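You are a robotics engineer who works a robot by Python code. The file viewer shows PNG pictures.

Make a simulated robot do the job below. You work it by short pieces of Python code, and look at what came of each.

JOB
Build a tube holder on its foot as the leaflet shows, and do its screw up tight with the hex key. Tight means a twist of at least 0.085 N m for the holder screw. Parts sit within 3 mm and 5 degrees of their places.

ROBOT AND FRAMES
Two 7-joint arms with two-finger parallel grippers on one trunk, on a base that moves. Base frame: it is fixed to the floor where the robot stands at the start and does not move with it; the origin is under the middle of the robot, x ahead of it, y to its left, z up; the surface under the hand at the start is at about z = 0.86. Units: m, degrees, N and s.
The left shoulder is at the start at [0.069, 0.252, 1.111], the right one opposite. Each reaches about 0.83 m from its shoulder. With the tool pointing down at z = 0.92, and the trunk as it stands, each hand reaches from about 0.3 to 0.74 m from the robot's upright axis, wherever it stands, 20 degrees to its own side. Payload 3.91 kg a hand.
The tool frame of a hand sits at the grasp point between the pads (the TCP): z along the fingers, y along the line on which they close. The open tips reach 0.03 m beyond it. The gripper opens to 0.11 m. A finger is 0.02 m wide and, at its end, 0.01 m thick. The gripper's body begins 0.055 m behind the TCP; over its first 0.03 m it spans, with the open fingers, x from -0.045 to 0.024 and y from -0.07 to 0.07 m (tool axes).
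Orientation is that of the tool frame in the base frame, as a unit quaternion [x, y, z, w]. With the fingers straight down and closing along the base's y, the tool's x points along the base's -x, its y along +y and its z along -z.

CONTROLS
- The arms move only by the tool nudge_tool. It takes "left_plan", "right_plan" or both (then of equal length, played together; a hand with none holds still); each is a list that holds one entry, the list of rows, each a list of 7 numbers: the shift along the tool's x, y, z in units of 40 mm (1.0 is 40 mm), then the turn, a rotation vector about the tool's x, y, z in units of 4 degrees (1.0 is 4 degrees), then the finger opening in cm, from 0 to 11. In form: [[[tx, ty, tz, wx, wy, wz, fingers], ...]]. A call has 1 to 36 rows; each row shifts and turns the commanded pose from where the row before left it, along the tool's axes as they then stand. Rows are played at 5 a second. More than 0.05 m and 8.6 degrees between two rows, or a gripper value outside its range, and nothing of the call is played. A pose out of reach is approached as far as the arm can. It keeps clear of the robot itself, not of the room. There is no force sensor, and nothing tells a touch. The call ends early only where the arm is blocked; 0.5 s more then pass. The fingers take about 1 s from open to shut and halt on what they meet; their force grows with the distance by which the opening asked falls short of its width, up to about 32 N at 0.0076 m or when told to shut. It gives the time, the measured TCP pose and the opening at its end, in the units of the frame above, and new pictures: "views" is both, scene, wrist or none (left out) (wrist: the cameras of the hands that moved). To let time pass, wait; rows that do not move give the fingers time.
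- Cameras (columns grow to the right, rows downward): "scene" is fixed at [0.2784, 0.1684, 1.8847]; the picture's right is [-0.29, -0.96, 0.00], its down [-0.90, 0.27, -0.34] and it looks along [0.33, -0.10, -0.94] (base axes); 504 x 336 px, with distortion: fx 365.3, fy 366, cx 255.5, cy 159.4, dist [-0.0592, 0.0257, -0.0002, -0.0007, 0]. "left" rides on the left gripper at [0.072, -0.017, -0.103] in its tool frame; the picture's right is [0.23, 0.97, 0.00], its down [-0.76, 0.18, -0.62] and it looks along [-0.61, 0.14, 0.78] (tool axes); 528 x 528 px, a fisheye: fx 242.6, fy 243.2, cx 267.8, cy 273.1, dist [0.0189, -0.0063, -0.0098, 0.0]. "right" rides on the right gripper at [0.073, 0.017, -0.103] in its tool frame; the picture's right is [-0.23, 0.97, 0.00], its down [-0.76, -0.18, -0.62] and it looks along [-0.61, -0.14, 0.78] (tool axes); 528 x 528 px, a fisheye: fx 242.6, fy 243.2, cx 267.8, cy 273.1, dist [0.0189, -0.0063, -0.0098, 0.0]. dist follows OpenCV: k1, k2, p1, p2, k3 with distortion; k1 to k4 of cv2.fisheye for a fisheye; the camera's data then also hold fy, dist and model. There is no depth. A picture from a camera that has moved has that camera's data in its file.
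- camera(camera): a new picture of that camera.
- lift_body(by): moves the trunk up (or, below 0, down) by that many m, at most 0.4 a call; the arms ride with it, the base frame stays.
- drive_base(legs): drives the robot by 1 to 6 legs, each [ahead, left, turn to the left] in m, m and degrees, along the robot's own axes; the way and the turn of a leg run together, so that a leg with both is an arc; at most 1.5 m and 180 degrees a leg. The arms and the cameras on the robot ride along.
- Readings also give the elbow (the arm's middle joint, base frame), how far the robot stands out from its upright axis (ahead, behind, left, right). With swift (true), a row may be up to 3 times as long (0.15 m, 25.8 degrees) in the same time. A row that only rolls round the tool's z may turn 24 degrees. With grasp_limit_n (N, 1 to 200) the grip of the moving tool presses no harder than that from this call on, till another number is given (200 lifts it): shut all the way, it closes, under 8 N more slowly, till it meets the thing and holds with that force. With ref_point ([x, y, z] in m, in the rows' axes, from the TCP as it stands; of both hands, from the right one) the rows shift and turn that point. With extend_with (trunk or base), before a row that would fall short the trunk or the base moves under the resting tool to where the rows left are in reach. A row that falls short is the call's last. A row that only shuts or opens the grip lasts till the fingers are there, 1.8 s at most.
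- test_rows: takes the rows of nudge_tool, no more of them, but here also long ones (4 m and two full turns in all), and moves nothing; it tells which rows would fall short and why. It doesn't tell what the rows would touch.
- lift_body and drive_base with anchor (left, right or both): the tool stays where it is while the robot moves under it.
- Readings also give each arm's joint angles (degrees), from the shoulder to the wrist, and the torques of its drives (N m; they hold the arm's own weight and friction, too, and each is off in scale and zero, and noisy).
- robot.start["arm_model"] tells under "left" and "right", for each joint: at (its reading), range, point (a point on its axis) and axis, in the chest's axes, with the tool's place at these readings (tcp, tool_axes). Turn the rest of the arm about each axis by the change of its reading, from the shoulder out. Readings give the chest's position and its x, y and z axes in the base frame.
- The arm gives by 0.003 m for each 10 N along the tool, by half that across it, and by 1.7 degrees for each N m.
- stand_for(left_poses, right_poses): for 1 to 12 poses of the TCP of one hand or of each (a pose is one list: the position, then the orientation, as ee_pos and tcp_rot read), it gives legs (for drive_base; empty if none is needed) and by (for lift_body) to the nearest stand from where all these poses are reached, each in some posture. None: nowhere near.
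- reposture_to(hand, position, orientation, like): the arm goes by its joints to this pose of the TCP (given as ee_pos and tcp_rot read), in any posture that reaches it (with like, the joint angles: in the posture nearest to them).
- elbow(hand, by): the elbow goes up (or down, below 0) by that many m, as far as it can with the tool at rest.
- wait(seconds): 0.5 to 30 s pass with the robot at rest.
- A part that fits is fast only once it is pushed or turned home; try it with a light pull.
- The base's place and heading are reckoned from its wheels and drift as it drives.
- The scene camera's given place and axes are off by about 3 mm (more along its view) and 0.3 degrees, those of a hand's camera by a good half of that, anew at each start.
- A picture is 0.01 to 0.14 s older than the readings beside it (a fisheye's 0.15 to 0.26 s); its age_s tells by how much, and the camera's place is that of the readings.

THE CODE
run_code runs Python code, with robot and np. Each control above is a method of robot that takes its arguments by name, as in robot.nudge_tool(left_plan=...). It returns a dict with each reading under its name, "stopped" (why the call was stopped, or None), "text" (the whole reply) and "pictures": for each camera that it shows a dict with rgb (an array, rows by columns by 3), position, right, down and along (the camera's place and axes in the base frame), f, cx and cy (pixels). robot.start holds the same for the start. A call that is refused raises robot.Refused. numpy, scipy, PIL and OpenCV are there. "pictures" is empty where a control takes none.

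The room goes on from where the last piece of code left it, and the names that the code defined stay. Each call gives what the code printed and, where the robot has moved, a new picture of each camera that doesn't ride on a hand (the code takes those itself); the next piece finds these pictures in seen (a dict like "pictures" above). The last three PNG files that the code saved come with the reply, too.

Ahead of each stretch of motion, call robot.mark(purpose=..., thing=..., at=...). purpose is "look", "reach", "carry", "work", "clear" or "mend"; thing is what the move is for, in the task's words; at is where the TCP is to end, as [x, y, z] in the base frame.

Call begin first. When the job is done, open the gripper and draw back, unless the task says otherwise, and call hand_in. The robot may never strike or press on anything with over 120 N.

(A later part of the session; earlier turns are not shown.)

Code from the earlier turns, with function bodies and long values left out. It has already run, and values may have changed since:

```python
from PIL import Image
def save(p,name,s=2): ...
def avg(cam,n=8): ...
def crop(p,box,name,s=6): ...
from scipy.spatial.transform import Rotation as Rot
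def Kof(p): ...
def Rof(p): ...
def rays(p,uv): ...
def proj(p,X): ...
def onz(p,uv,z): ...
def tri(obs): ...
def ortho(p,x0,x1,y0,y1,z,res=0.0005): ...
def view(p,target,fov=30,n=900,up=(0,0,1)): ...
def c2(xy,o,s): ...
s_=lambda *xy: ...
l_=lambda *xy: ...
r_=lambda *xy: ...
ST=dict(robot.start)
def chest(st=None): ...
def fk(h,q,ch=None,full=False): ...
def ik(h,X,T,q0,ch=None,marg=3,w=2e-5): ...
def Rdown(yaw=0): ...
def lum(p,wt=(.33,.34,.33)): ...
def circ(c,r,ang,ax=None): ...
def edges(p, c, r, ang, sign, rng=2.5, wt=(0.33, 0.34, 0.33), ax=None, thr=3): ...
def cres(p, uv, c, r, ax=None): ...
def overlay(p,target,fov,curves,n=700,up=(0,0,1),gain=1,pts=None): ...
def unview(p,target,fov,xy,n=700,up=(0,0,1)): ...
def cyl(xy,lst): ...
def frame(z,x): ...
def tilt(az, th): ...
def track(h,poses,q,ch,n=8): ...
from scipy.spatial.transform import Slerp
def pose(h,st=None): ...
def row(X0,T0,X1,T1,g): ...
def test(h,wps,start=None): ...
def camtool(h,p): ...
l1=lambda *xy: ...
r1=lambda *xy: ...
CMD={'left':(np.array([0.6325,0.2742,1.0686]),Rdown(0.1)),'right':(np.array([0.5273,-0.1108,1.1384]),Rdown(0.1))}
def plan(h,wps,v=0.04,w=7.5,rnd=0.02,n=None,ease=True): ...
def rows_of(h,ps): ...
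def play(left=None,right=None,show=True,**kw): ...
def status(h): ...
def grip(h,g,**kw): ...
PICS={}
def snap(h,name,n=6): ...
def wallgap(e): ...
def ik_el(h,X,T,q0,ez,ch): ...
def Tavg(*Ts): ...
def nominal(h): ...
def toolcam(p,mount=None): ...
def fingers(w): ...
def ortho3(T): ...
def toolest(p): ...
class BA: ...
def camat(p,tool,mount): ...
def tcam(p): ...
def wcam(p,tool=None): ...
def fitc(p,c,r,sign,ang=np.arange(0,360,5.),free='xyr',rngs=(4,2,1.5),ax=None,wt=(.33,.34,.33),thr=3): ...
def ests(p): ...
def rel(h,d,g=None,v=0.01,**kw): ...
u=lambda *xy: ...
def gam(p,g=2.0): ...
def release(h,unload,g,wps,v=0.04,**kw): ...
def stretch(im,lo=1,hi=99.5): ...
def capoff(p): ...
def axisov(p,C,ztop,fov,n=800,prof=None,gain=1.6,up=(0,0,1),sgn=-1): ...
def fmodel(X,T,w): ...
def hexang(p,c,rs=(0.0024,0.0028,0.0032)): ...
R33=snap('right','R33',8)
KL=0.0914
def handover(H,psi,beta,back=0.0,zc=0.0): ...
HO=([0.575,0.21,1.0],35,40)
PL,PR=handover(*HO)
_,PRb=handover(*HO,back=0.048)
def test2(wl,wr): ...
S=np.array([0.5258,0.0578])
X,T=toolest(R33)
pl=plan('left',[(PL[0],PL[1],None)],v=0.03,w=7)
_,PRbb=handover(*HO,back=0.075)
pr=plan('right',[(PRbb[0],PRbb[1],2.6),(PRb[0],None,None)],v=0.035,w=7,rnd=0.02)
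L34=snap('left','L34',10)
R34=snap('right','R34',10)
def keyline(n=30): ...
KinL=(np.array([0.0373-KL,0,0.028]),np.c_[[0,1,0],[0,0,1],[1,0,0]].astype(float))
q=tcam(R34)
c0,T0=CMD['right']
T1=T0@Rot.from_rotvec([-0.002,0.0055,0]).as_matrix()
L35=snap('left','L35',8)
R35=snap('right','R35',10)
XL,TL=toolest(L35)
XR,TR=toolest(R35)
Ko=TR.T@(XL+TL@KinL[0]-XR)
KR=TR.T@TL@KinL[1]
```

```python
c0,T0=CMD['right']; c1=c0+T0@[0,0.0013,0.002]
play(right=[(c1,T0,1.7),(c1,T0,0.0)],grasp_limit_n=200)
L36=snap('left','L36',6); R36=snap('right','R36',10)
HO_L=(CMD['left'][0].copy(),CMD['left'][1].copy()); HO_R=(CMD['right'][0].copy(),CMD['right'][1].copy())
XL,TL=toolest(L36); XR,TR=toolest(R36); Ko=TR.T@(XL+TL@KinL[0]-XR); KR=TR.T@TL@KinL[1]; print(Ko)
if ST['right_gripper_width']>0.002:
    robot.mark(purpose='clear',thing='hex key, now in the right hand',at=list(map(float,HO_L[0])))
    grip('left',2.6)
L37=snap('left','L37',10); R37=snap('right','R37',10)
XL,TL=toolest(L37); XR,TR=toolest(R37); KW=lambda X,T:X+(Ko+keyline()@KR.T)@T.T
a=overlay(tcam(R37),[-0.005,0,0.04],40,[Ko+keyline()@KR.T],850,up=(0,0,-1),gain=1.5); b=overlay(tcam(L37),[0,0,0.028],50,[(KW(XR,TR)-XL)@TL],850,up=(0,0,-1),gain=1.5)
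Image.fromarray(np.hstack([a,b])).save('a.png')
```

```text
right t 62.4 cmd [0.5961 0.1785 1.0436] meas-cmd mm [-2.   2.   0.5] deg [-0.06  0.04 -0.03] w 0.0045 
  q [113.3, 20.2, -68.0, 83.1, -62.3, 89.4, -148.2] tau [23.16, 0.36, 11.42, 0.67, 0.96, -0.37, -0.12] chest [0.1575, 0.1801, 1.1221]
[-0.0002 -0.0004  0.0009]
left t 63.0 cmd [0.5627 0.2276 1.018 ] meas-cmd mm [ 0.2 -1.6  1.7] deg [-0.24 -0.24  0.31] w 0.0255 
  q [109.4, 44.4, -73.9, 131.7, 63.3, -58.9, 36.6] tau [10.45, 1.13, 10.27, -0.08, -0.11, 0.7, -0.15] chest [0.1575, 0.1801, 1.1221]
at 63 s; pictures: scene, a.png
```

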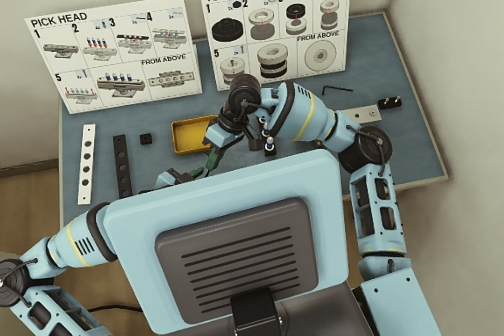

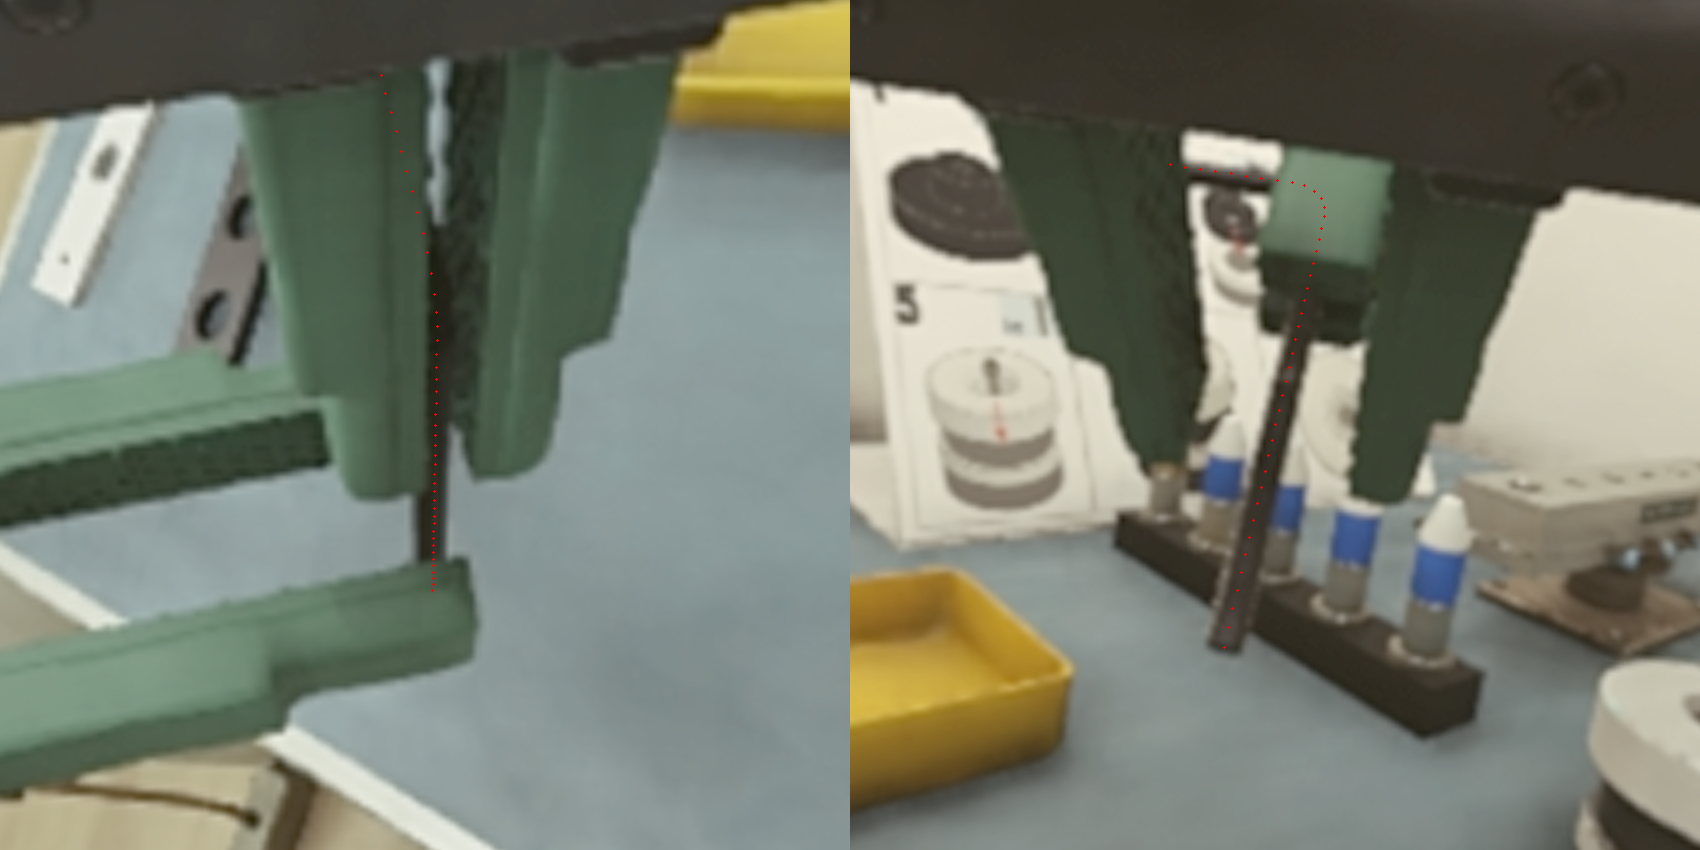

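```python
KEYinR=(Ko.copy(),KR.copy())
def hand_pts(h,X,T,g,key=False):
    s=-1 if h=='left' else 1; w=g/200
    P_=[[x,sy*(w+0.005),z,0.008] for x in(-.006,.006) for sy in(1,-1) for z in(0.024,0,-0.025)]
    P_+=[[x,y,z,0.012] for x in(-.033,.012) for y in(-.058,0,.058) for z in(-.067,-.1)]
    P_+=[[0.072,s*0.017,-0.11,0.028],[0,0,-.14,.045],[0,0,-.19,.06]]
    if key: P_+=[[0,0,z,.003] for z in(.04,.06,.08,.0925)]+[[-.03,0,0,.003]]
    P_=np.array(P_); return X+P_[:,:3]@T.T,P_[:,3]
def clear(pl,pr,keyh='right'):
    n=max(len(pl),len(pr)); pl=pl+[pl[-1]]*(n-len(pl)); pr=pr+[pr[-1]]*(n-len(pr))
    for i,(a,b) in enumerate(zip(pl,pr)):
        A_,ra=hand_pts('left',a[0],a[1],max(a[2],.5)); B_,rb=hand_pts('right',b[0],b[1],max(b[2],.5),keyh=='right')
        d=(np.linalg.norm(A_[:,None]-B_[None],axis=2)-ra[:,None]-rb[None]).min()
        def stack(Q,r): return (np.hypot(np.maximum(np.linalg.norm(Q[:,:2]-S,axis=1)-.0372,0),np.maximum(Q[:,2]-.923,0))-r).min()
        print(i,'hands %.0f table %.0f stackL %.0f stackR %.0f'%(d*1000,((A_[:,2]-ra).min()-.859)*1000,stack(A_,ra)*1000,stack(B_,rb)*1000),end=' | ')
Ts=tilt(-100,27); hz=np.array([np.cos(np.radians(-100)),np.sin(np.radians(-100)),0])
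PS=np.array([S[0],S[1],0.8715])+0.0065*hz-0.03*Ts[:,2]
c0,T0=CMD['left']; sl=Slerp([0,1],Rot.from_matrix([T0,Ts]))
pl=plan('left',[(c0-0.035*T0[:,2],None,3.0),([0.555,0.25,1.0],sl(0.45).as_matrix(),6.0),(PS-0.075*hz+[0,0,0.025],Ts,9.0)],v=0.02,w=7.6,rnd=0.015)
r0,Tr0=CMD['right']
pr=[(r0,Tr0,0.0)]*2+plan('right',[([0.56,0.10,1.06],Slerp([0,1],Rot.from_matrix([Tr0,Rdown(60)]))(0.7).as_matrix(),None),([S[0],S[1],1.03],Rdown(60),None)],v=0.02,w=5)
print(len(pl),len(pr),PS); clear(pl,pr)
n=max(len(pl),len(pr)); print(robot.test_rows(left_plan=[rows_of('left',pl+[pl[-1]]*(n-len(pl)))],right_plan=[rows_of('right',pr+[pr[-1]]*(n-len(pr)))])['text'])
```

```text
24 14 [0.5293 0.0777 0.8851]
0 hands 13 table 138 stackL 136 stackR 133 | 1 hands 23 table 148 stackL 149 stackR 133 | 2 hands 30 table 149 stackL 153 stackR 128 | 3 hands 34 table 142 stackL 150 stackR 119 | 4 hands 40 table 134 stackL 147 stackR 104 | 5 hands 47 table 127 stackL 145 stackR 90 | 6 hands 56 table 120 stackL 142 stackR 76 | 7 hands 59 table 114 stackL 139 stackR 64 | 8 hands 67 table 107 stackL 137 stackR 53 | 9 hands 81 table 101 stackL 135 stackR 42 | 10 hands 89 table 96 stackL 133 stackR 31 | 11 hands 99 table 89 stackL 128 stackR 21 | 12 hands 103 table 80 stackL 118 stackR 15 | 13 hands 100 table 72 stackL 107 stackR 11 | 14 hands 96 table 64 stackL 97 stackR 11 | 15 hands 93 table 57 stackL 87 stackR 11 | 16 hands 92 table 50 stackL 78 stackR 11 | 17 hands 92 table 45 stackL 69 stackR 11 | 18 hands 90 table 40 stackL 61 stackR 11 | 19 hands 86 table 36 stackL 54 stackR 11 | 20 hands 83 table 32 stackL 48 stackR 11 | 21 hands 81 table 29 stackL 45 stackR 11 | 22 hands 82 table 28 stackL 43 stackR 11 | 23 hands 82 table 27 stackL 42 stackR 11 | every row is in reach
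at 63 s; pictures: scene
```

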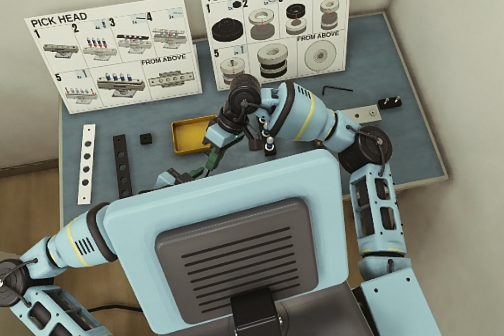

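```python
robot.mark(purpose='carry',thing='hex key over the holder screw; left hand to the foot',at=[float(S[0]),float(S[1]),1.03])
play(left=pl,right=pr); print(ST['left_elbow'],ST['right_elbow'])
L38=snap('left','L38',10); R38=snap('right','R38',10); ests(L38); ests(R38); save(L38,'left.png'); save(R38,'right.png')
```

```text
left t 68.3 cmd [0.5423 0.1516 0.9101] meas-cmd mm [-0.6 -1.2  0.6] deg [ 0.29  0.02 -0.02] w 0.0901 
  q [90.5, 33.8, -74.5, 107.2, 108.4, -44.6, 132.7] tau [11.8, 1.17, 11.02, 1.53, 0.37, 0.66, -0.21] chest [0.157, 0.18, 1.1212]
right t 68.3 cmd [0.5258 0.0578 1.03  ] meas-cmd mm [-2.   1.8  2. ] deg [-0.06  0.1   0.16] w 0.0045 
  q [124.1, 34.1, -75.7, 116.2, -78.1, 103.5, -155.9] tau [18.88, 0.71, 11.16, -1.76, 0.17, -0.07, -0.05] chest [0.157, 0.18, 1.1212]
[0.4364, 0.5944, 0.9795] [0.4676, -0.2363, 1.1452]
cmd [0.5423 0.1516 0.9101] ee [0.5417 0.1504 0.9107] fk [0.5411 0.1522 0.9107] cam [0.5422 0.1509 0.9091]
cmd [0.5258 0.0578 1.03  ] ee [0.5238 0.0596 1.032 ] fk [0.5246 0.0598 1.0321] cam [0.5256 0.0592 1.0316]
at 68 s; pictures: scene, left.png, right.png
```

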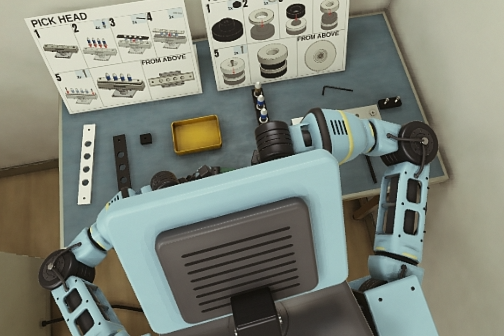

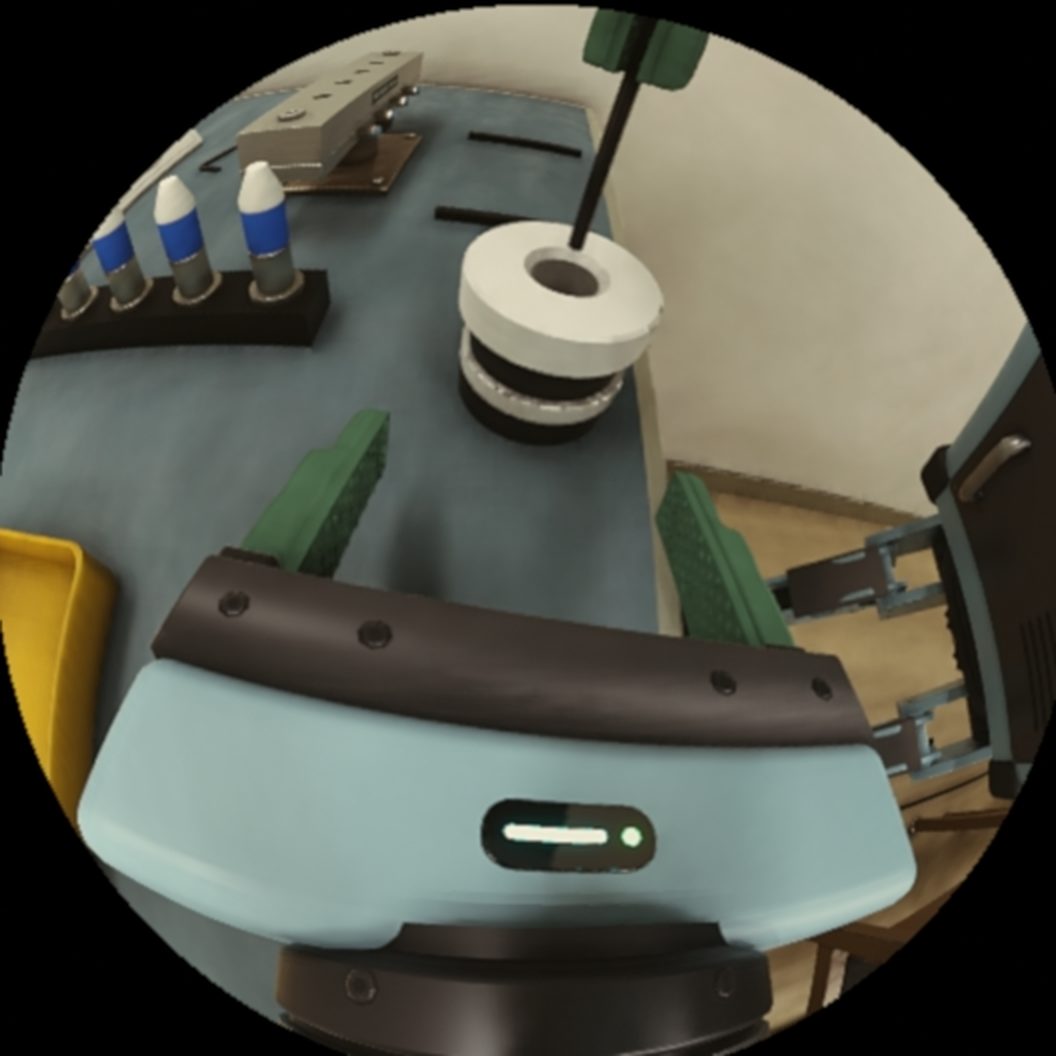

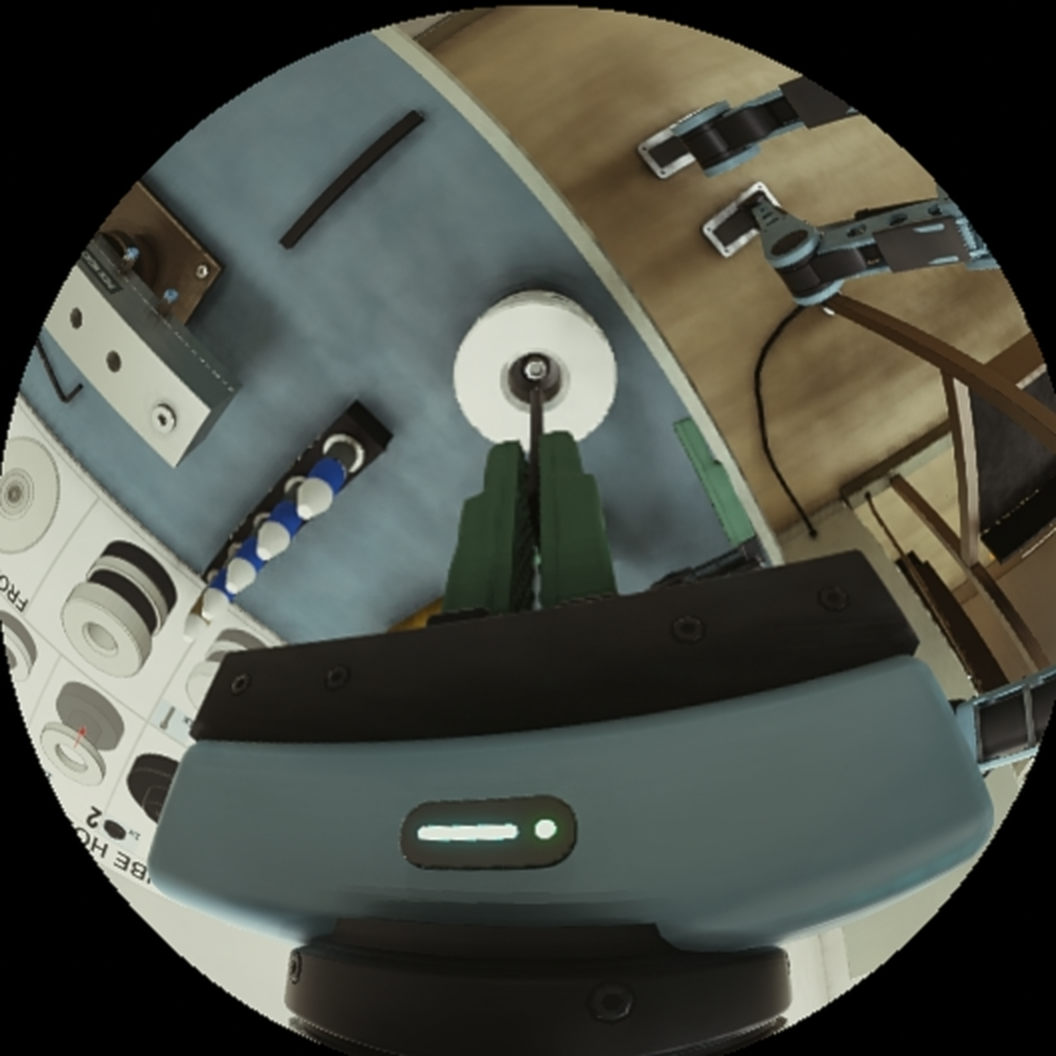

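```python
wl=wcam(L38); wr_=wcam(R38); XL,TL=toolest(L38); XR,TR=toolest(R38)
bl=fitc(wl,[S[0],S[1],0.920],0.0125,1,ang=np.arange(170,371,6.),free='xy',thr=1.5); br_=fitc(wr_,[S[0],S[1],0.920],0.0125,1,ang=np.r_[np.arange(90,391,6.)],free='xy',thr=1.5); print(bl[:3],br_[:3])
C,e=tri([(wl,proj(wl,bl[0][:3])[0]),(wr_,proj(wr_,br_[0][:3])[0])]); print('bore',C,e)
st=cyl(C[:2],[(.034,.858),(.0345,.8745),(.0345,.8843),(.0372,.9055),(.0372,.9215),(.0125,.920)])
kw=XR+(KEYinR[0]+keyline()@KEYinR[1].T)@TR.T
a=overlay(wl,[S[0],S[1],0.905],40,st+[kw],900,gain=1.5); b=overlay(wr_,[S[0],S[1],0.915],10,cyl(C[:2],[(.005,.906)])+[kw],900,gain=1.3)
Image.fromarray(np.hstack([a,b])).save('a.png'); print(XL,CMD['left'][0],kw[0])
```

```text
(array([0.5248, 0.0568, 0.92  , 0.0125]), 34, 0.1) (array([0.5249, 0.059 , 0.92  , 0.0125]), 51, 0.11)
bore [0.525  0.0586 0.9211] [np.float64(0.4), np.float64(0.4)]
[0.5417 0.1511 0.9102] [0.5423 0.1516 0.9101] [0.5248 0.0592 0.9396]
at 68 s; pictures: a.png
```

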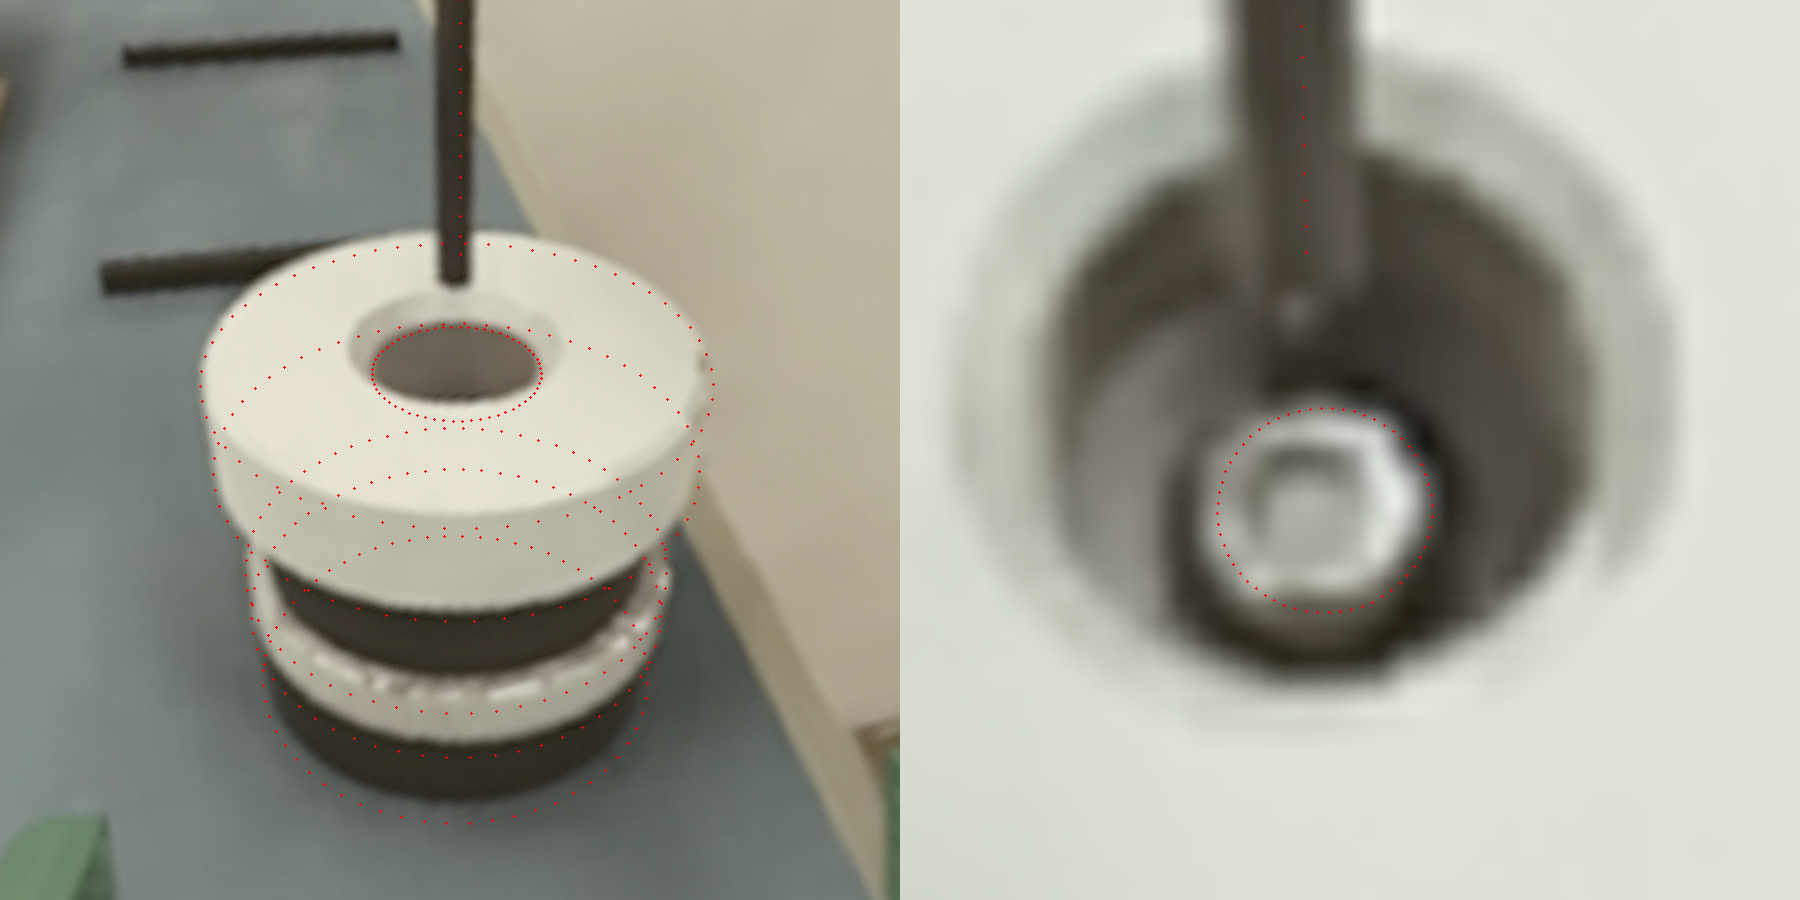

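```python
tgk=[S[0],S[1],0.905]
tip,e=tri([(wl,unview(wl,tgk,40,[(454,279)],900)[0]),(wr_,unview(wr_,[S[0],S[1],0.915],10,[(412,275)],900)[0])]); print('tip',tip,e,TR.T@(tip-XR))
S=np.array([0.525,0.0578])
PS=np.array([S[0],S[1],0.8725])+0.0065*hz-0.03*Ts[:,2]+[0.0005,0.0005,0]
robot.mark(purpose='reach',thing='foot of the tube holder, to steady it',at=list(map(float,PS)))
play(left=plan('left',[(PS-0.03*hz+[0,0,0.004],Ts,8.8),(PS,None,8.4)],v=0.02,rnd=0.01)); print(ST['left_elbow'])
L39=snap('left','L39',10); R39=snap('right','R39',10); ests(L39); save(L39,'left.png')
wl=wcam(L39); wr_=wcam(R39); XL,TL=toolest(L39)
Image.fromarray(overlay(wr_,[S[0],S[1]+0.02,0.89],40,[],900,gain=1.3)).save('a.png')
```

```text
tip [0.5254 0.0593 0.9359] [np.float64(0.2), np.float64(0.2)] [-0.0005 -0.0009  0.096 ]
left t 70.0 cmd [0.529  0.0782 0.8861] meas-cmd mm [-2.7 -0.3  2.3] deg [-0.02 -0.25 -0.03] w 0.0837 
  q [90.8, 23.1, -79.9, 102.4, 100.2, -38.7, 139.0] tau [11.77, -0.16, 10.59, 2.07, 0.33, 0.67, -0.19] chest [0.1569, 0.18, 1.1212]
[0.4554, 0.5379, 0.9631]
cmd [0.529  0.0782 0.8861] ee [0.5263 0.0779 0.8884] fk [0.5272 0.079  0.8873] cam [0.5262 0.0779 0.8867]
at 70 s; pictures: scene, left.png, a.png
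```

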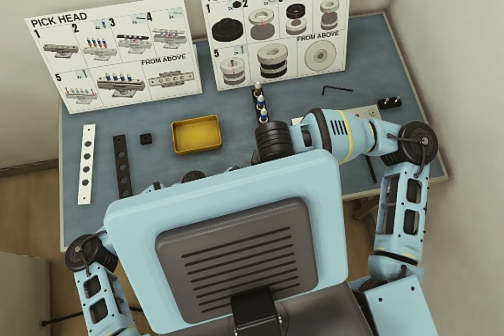

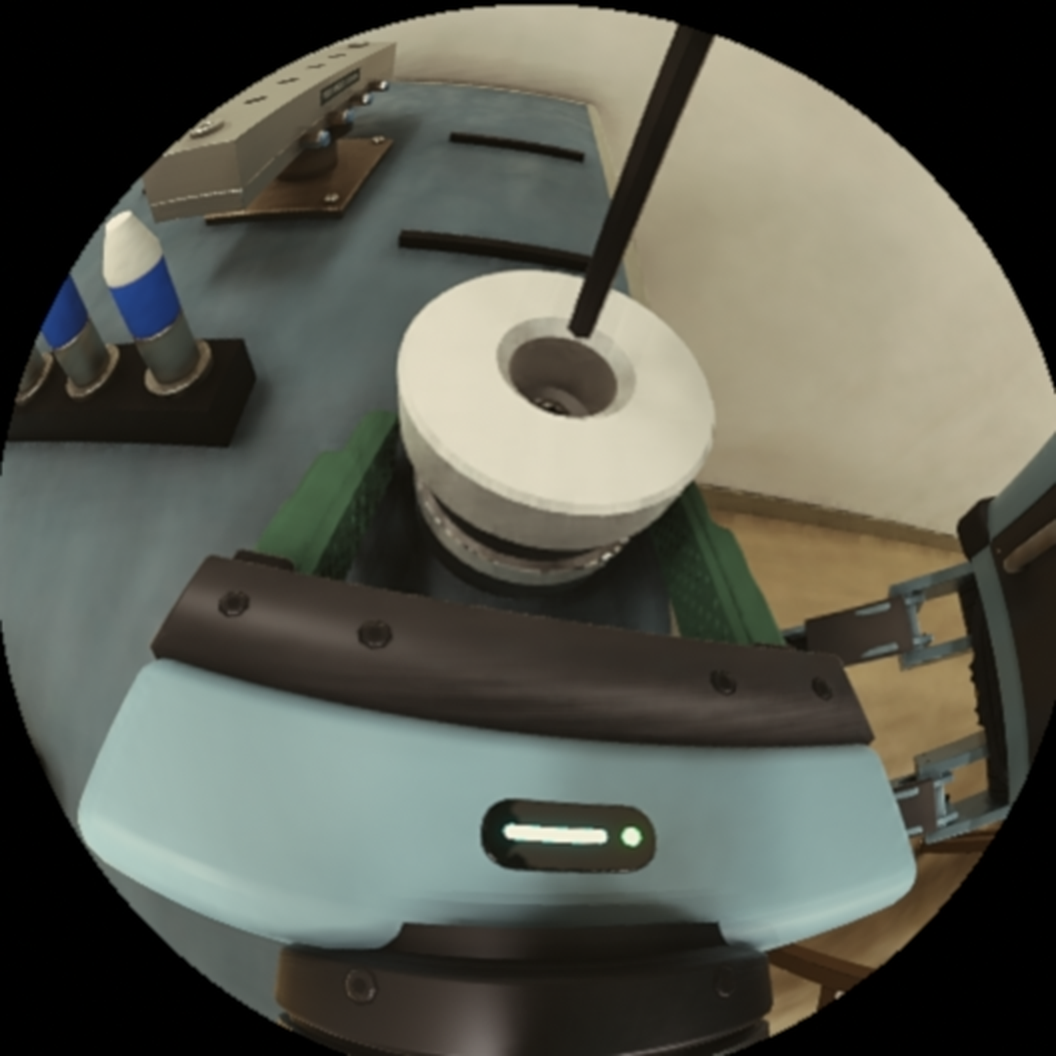

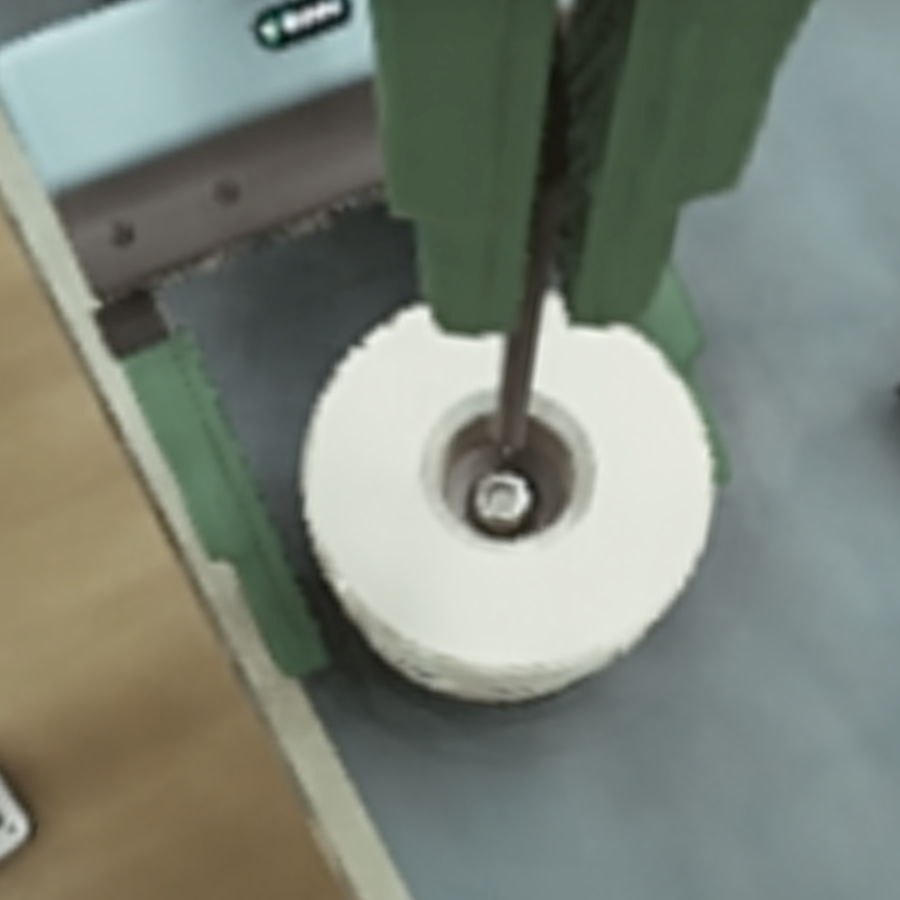

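```python
b=fitc(wl,[S[0],S[1],0.924],0.0158,1,free='xyr',rngs=(4,2,1.5),thr=1.0); b2=fitc(wl,[S[0],S[1],0.921],0.0125,1,ang=np.arange(170,371,6.),free='xy',thr=1.5); print(b[:3],b2[:3])
d=TL.T@(np.array([b2[0][0],b2[0][1],0.873])-XL); print('foot axis in tool',d)
c0,T0=CMD['left']; c1=c0+T0@[0,0.75*d[1],0]+[0,0,-0.001]
robot.mark(purpose='work',thing='foot of the tube holder, held still',at=list(map(float,c1)))
play(left=[(c1,T0,7.8),(c1,T0,0.0)],grasp_limit_n=30)
L40=snap('left','L40',12); R40=snap('right','R40',16); ests(L40); ests(R40)
wl=wcam(L40); wr_=wcam(R40)
Image.fromarray(np.hstack([overlay(wl,[S[0],S[1],0.925],30,[],850,gain=1.5),overlay(wr_,[S[0],S[1],0.915],10,[],850,gain=1.2)])).save('a.png')
```

```text
(array([0.5233, 0.0563, 0.924 , 0.0158]), 67, 0.16) (array([0.5236, 0.0569, 0.921 , 0.0125]), 34, 0.09)
foot axis in tool [-0.0031 -0.0008  0.0257]
left t 71.1 cmd [0.5296 0.0781 0.8851] meas-cmd mm [-0.3  1.   2.3] deg [-0.02 -0.25 -0.03] w 0.067 
  q [90.6, 23.1, -79.6, 102.0, 100.7, -39.1, 138.2] tau [11.26, 0.1, 9.93, 1.65, 0.32, 0.53, -0.13] chest [0.1568, 0.18, 1.1212]
cmd [0.5296 0.0781 0.8851] ee [0.5293 0.0791 0.8874] fk [0.5289 0.0799 0.8867] cam [0.5282 0.0783 0.886 ]
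cmd [0.5258 0.0578 1.03  ] ee [0.5236 0.0595 1.032 ] fk [0.5245 0.0598 1.0322] cam [0.5254 0.0592 1.0316]
at 71 s; pictures: scene, a.png
```

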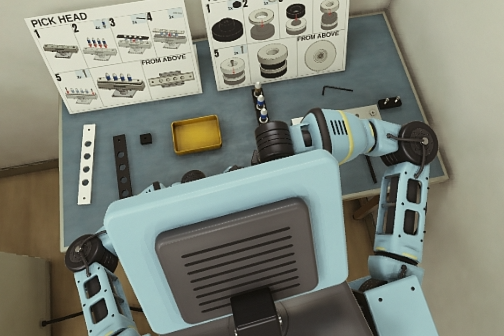

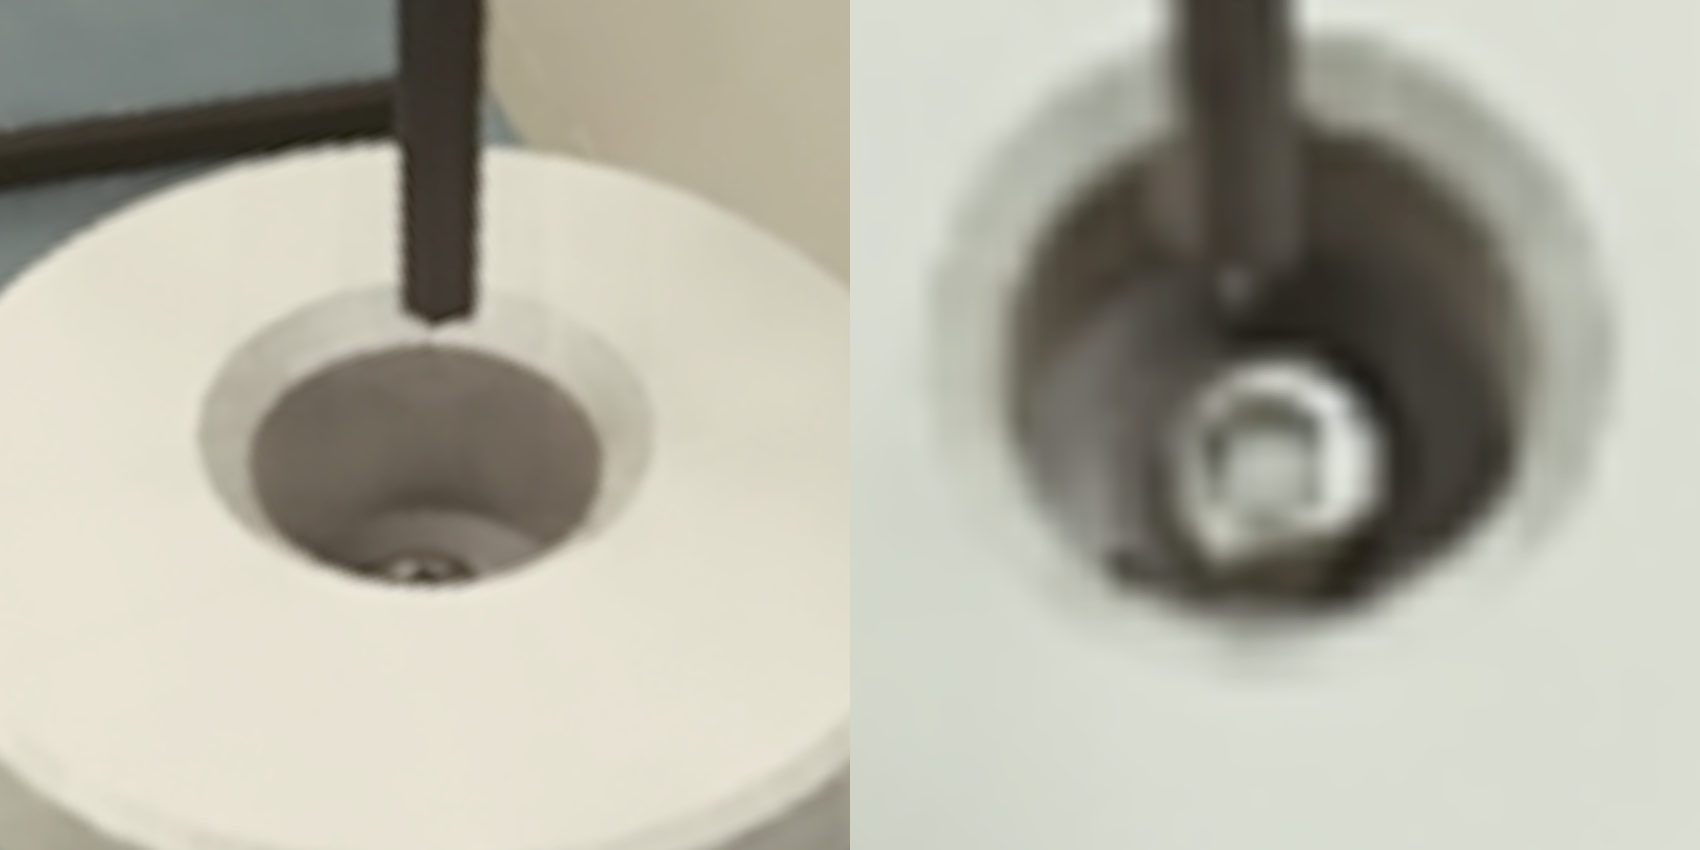

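```python
def tie(pl,pr,zr=0.923):
    wl=wcam(pl); wr=wcam(pr); a0=np.degrees(np.arctan2(wr['position'][1]-S[1],wr['position'][0]-S[0]))
    fr=fitc(wr,[S[0],S[1],zr],0.0158,1,ang=a0+np.r_[np.arange(-150,151,5.)],free='xyr',rngs=(4,2,1.5),thr=1.0)
    Cw=fr[0][:3].copy()
    fl=fitc(wl,[S[0],S[1]-0.001,zr+.001],0.0158,1,ang=np.r_[np.arange(-65,250,5.)],free='xyz',rngs=(4,2,1.5),thr=0.8)
    wl2=dict(wl); wl2['position']=wl['position']+(Cw-fl[0][:3])
    return wl2,wr,Cw,fr,fl
wl2,wr_,Cw,fr,fl=tie(L40,R40); print(fr[:3],fl[:3])
wl=wcam(L40); XR,TR=toolest(R40)
uvl=unview(wl,[S[0],S[1],0.925],30,[(439,301)],850)[0]; uvr=unview(wr_,[S[0],S[1],0.915],10,[(399,250)],850)[0]
tip,e=tri([(wl2,uvl),(wr_,uvr)]); print('tip',tip,e,TR.T@(tip-XR))
for z in (0.904,0.906,0.908): print(fitc(wr_,[Cw[0],Cw[1],z],0.005,-1,ang=np.arange(0,360,10.),free='xyr',rngs=(3,2,1.5))[:3])
for z in (0.904,0.906,0.908): print('far edge of head, left view',onz(wl2,unview(wl,[S[0],S[1],0.925],30,[(421,556)],850),z))
hd=fitc(wr_,[Cw[0],Cw[1],0.906],0.005,-1,ang=np.arange(0,360,10.),free='xyr',rngs=(3,2,1.5)); print(hexang(wr_,hd[0][:3]),hexang(wcam(R38),fitc(wcam(R38),[S[0],S[1]+.001,0.906],0.005,-1,ang=np.arange(0,360,10.),free='xyr',rngs=(3,2,1.5))[0][:3]))
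```

```text
(array([0.5249, 0.0582, 0.923 , 0.0123]), 61, 0.1) (array([0.5243, 0.0562, 0.9242, 0.0158]), 59, 0.11)
tip [0.525  0.0599 0.9345] [np.float64(0.4), np.float64(0.4)] [-0.001  -0.0004  0.0974]
(array([0.5261, 0.0592, 0.904 , 0.005 ]), 36, 0.1)
(array([0.5257, 0.0588, 0.906 , 0.0049]), 36, 0.1)
(array([0.5253, 0.0583, 0.908 , 0.0049]), 36, 0.1)
far edge of head, left view [[0.5236 0.0537 0.904 ]]
far edge of head, left view [[0.5243 0.0555 0.906 ]]
far edge of head, left view [[0.5249 0.0573 0.908 ]]
[(np.float64(-9.2), np.float64(0.006)), (np.float64(-8.9), np.float64(0.009)), (np.float64(-10.1), np.float64(0.012))] [(np.float64(14.8), np.float64(0.009)), (np.float64(12.1), np.float64(0.015)), (np.float64(9.8), np.float64(0.014))]
at 71 s; pictures: none, as the robot has not moved
```

```python
def tie(pl,pr):
    wl=wcam(pl); wr=wcam(pr); a0=np.degrees(np.arctan2(wr['position'][1]-S[1],wr['position'][0]-S[0]))
    fr=fitc(wr,[S[0],S[1],0.920],0.0125,1,ang=a0+np.r_[np.arange(-150,151,5.)],free='xyr',rngs=(3,2,1.5),thr=1.0)
    Cw=np.r_[fr[0][:2],0.923]
    fl=fitc(wl,[S[0],S[1]-0.001,0.924],0.0158,1,ang=np.r_[np.arange(-65,250,5.)],free='xyz',rngs=(4,2,1.5),thr=0.8)
    wl2=dict(wl); wl2['position']=wl['position']+(Cw-fl[0][:3])
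    return wl2,wr,Cw,fr,fl
wl2,wr_,Cw,fr,fl=tie(L40,R40); print(fr[:3],fl[:3])
tip,e=tri([(wl2,uvl),(wr_,uvr)]); print('tip',tip,e,TR.T@(tip-XR))
for z in (0.904,0.906,0.908): print('far edge of head, left view',onz(wl2,unview(wl,[S[0],S[1],0.925],30,[(421,556)],850),z))
def hexpts(c,ang,r=0.00289,T=np.eye(3)): 
    v=circ([0,0,0],r,ang+np.arange(0,361,60.)); return np.array(c)+np.vstack([np.linspace(v[i],v[i+1],6) for i in range(6)])@T.T
kt=hexpts(tip,0,T=TR)
a=overlay(wl2,[Cw[0],Cw[1],0.922],20,[kt]+cyl((0.5257,0.0588),[(.005,.906)])+cyl(Cw[:2],[(.0158,.923),(.0125,.920)]),850,gain=1.8)
b=overlay(wr_,[Cw[0],Cw[1],0.915],9,[kt]+cyl((0.5257,0.0588),[(.005,.906)])+cyl(Cw[:2],[(.0158,.923),(.0125,.920)]),850,gain=1.2)
Image.fromarray(np.hstack([a,b])).save('a.png')
```

```text
(array([0.5256, 0.0589, 0.92  , 0.0125]), 61, 0.1) (array([0.5243, 0.0562, 0.9242, 0.0158]), 59, 0.11)
tip [0.5253 0.06   0.9339] [np.float64(0.2), np.float64(0.2)] [-0.0012 -0.0006  0.098 ]
far edge of head, left view [[0.5243 0.0545 0.904 ]]
far edge of head, left view [[0.525  0.0563 0.906 ]]
far edge of head, left view [[0.5256 0.058  0.908 ]]
at 71 s; pictures: a.png
```

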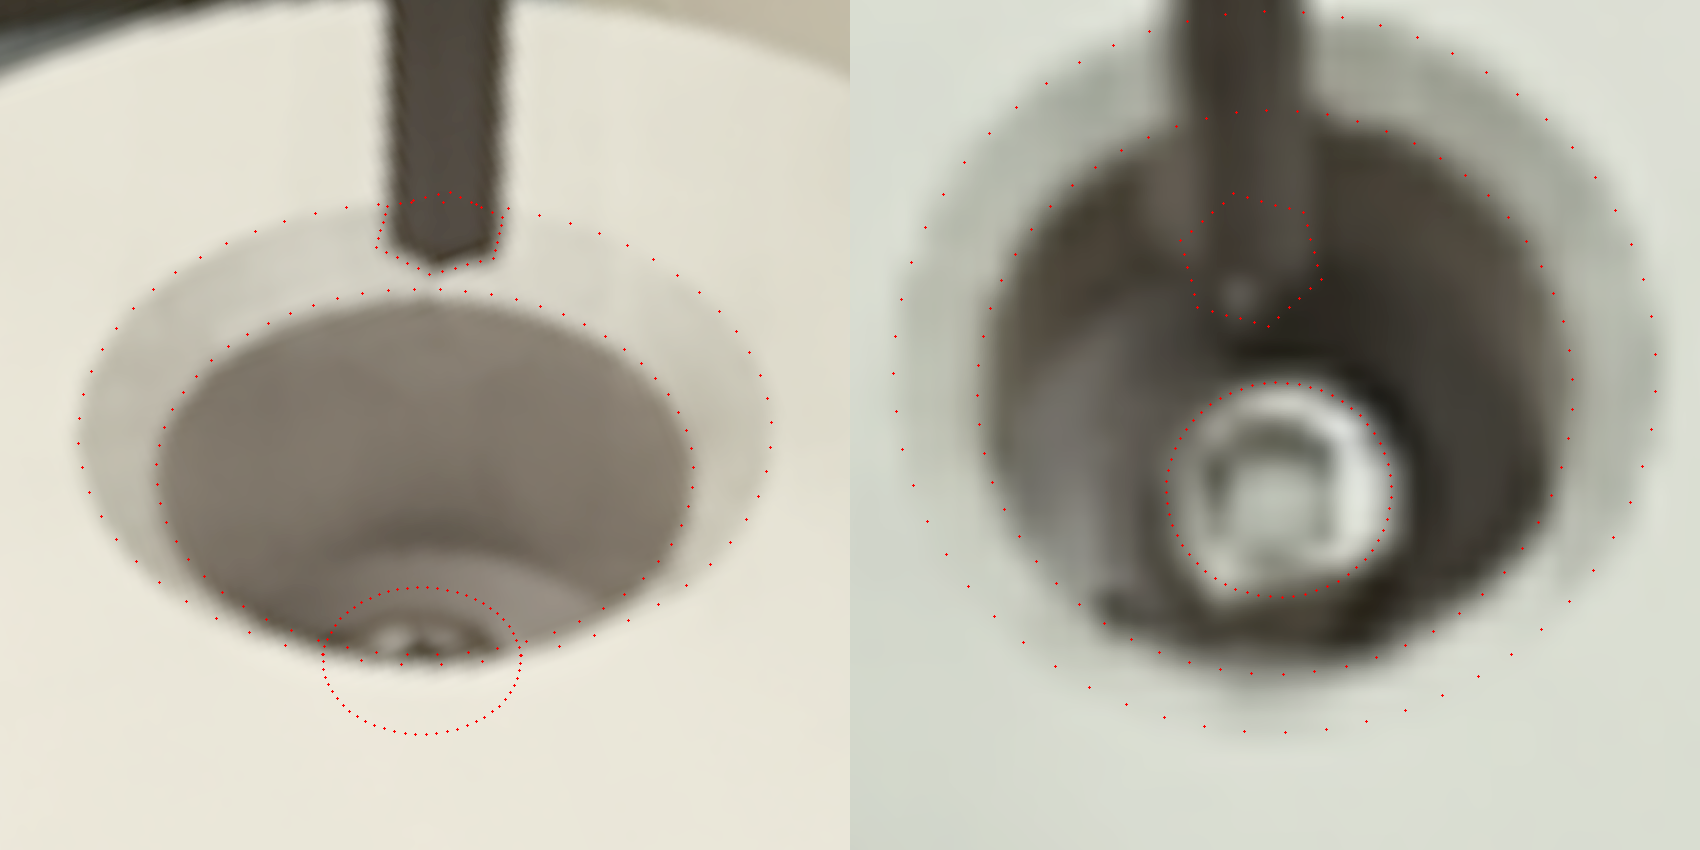

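```python
robot.mark(purpose='reach',thing="holder screw's socket with the hex key",at=[0.5255,0.0585,1.0])
c0,T0=CMD['right']
play(right=plan('right',[(c0+[0.0006,-0.0006,-0.008],None,None),(c0+[0.0006,-0.0006,-0.026],None,None)],v=0.009,rnd=0.002))
def look(tag,n=12,gl=1.8,gr=1.3):
    pl=snap('left','L'+tag,n); pr=snap('right','R'+tag,n); wl2,wr,Cw,fr,fl=tie(pl,pr); XR,TR=toolest(pr)
    print('rim',Cw,fr[1:3],fl[:3],'tool',XR)
    ax=[np.array([[Cw[0]+HO_[0],Cw[1]+HO_[1],z] for z in np.arange(0.904,0.96,0.002)])]
    a=overlay(wl2,[Cw[0],Cw[1],0.922],22,ax,850,gain=gl); b=overlay(wr,[Cw[0],Cw[1],0.912],9,ax+cyl(Cw[:2]+HO_,[(.005,.904)]),850,gain=gr)
    Image.fromarray(np.hstack([a,b])).save('a.png'); return wl2,wr,Cw,XR,TR
HO_=np.array([0.0004,0.0003])
wl2,wr_,Cw,XR,TR=look('41')
```

```text
right t 72.4 cmd [0.5264 0.0572 1.004 ] meas-cmd mm [-0.7  1.6 -0.3] deg [-0.11  0.2   0.16] w 0.0045 
  q [121.2, 34.7, -77.3, 117.6, -81.5, 101.6, -156.0] tau [18.98, 0.64, 10.18, -0.56, 0.04, -0.04, -0.07] chest [0.1568, 0.1799, 1.1212]
rim [0.525  0.0586 0.923 ] (61, 0.09) (array([0.5243, 0.0561, 0.924 , 0.0158]), 61, 0.1) tool [0.5259 0.0595 1.004 ]
at 72 s; pictures: scene, a.png
```

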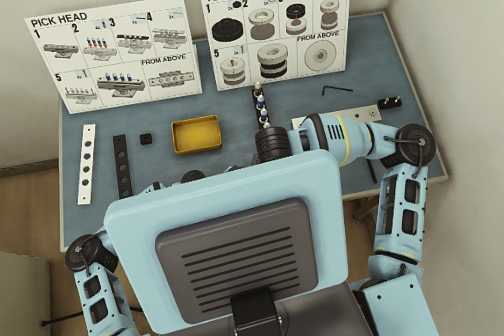

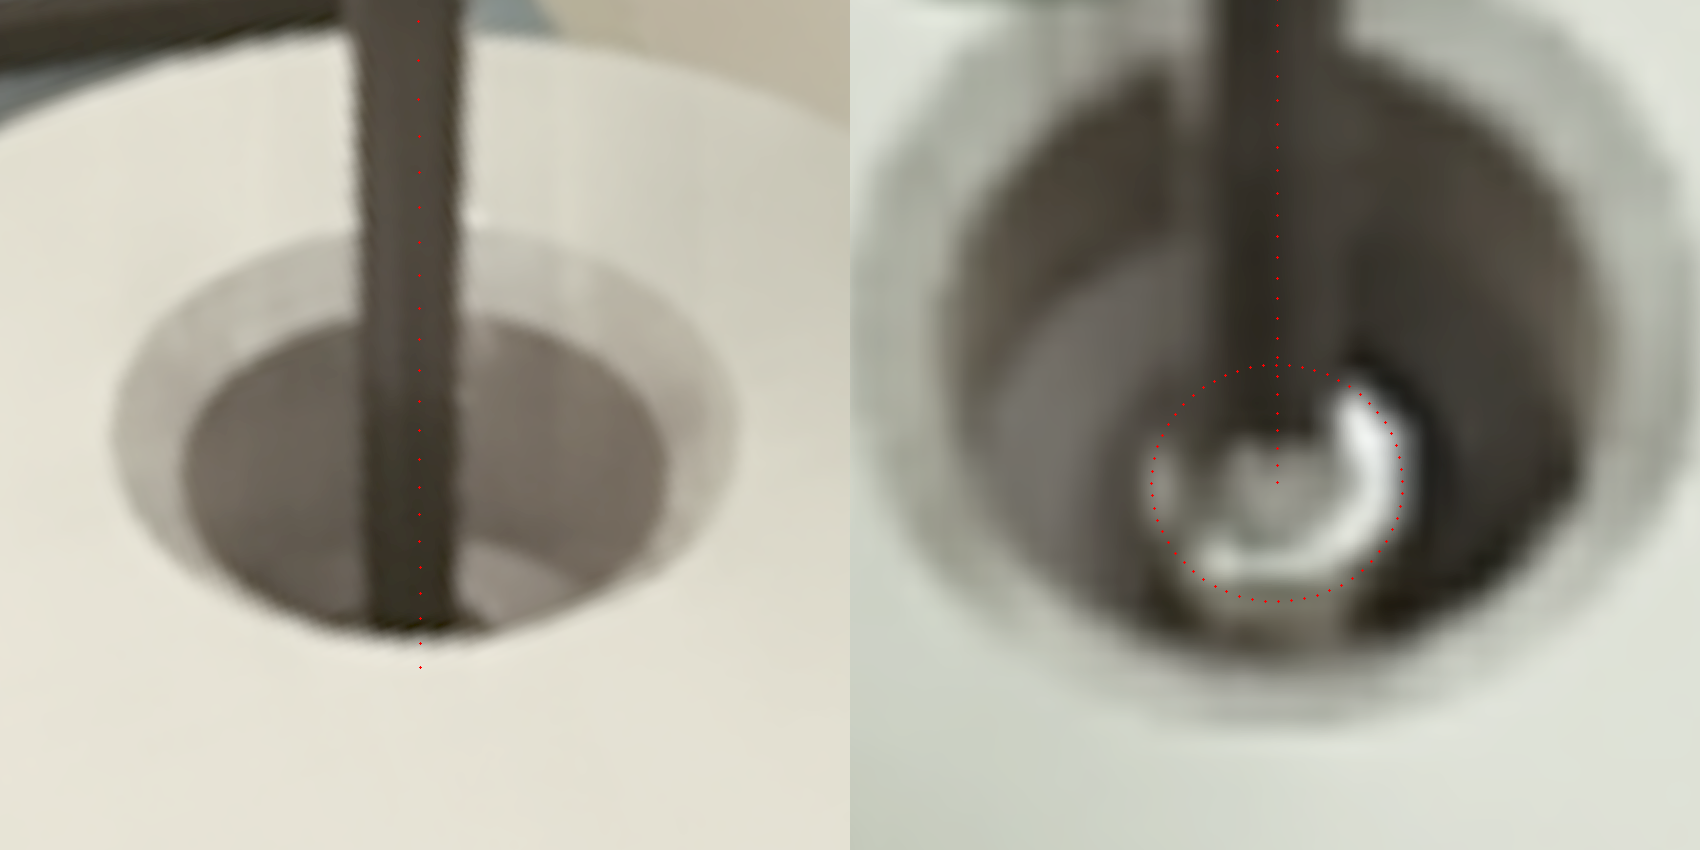

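```python
ims=[]
for p in (R38,R40,PICS['R41']):
    q=tcam(p); im=overlay(q,[0,0,0.094],5.5,[],560,up=(0,0,-1)).astype(float); im=(np.clip(im/170,0,1)**0.7*255).astype(np.uint8); ims.append(im)
ims2=[]
for k in ('L39','L40','L41'):
    im=overlay(wcam(PICS[k]),[0.5243,0.0561,0.911],9,[],560).astype(float); ims2.append((np.clip(im/140,0,1)**0.7*255).astype(np.uint8))
Image.fromarray(np.vstack([np.hstack(ims),np.hstack(ims2)])).save('a.png')
```

```text
at 72 s; pictures: a.png
```

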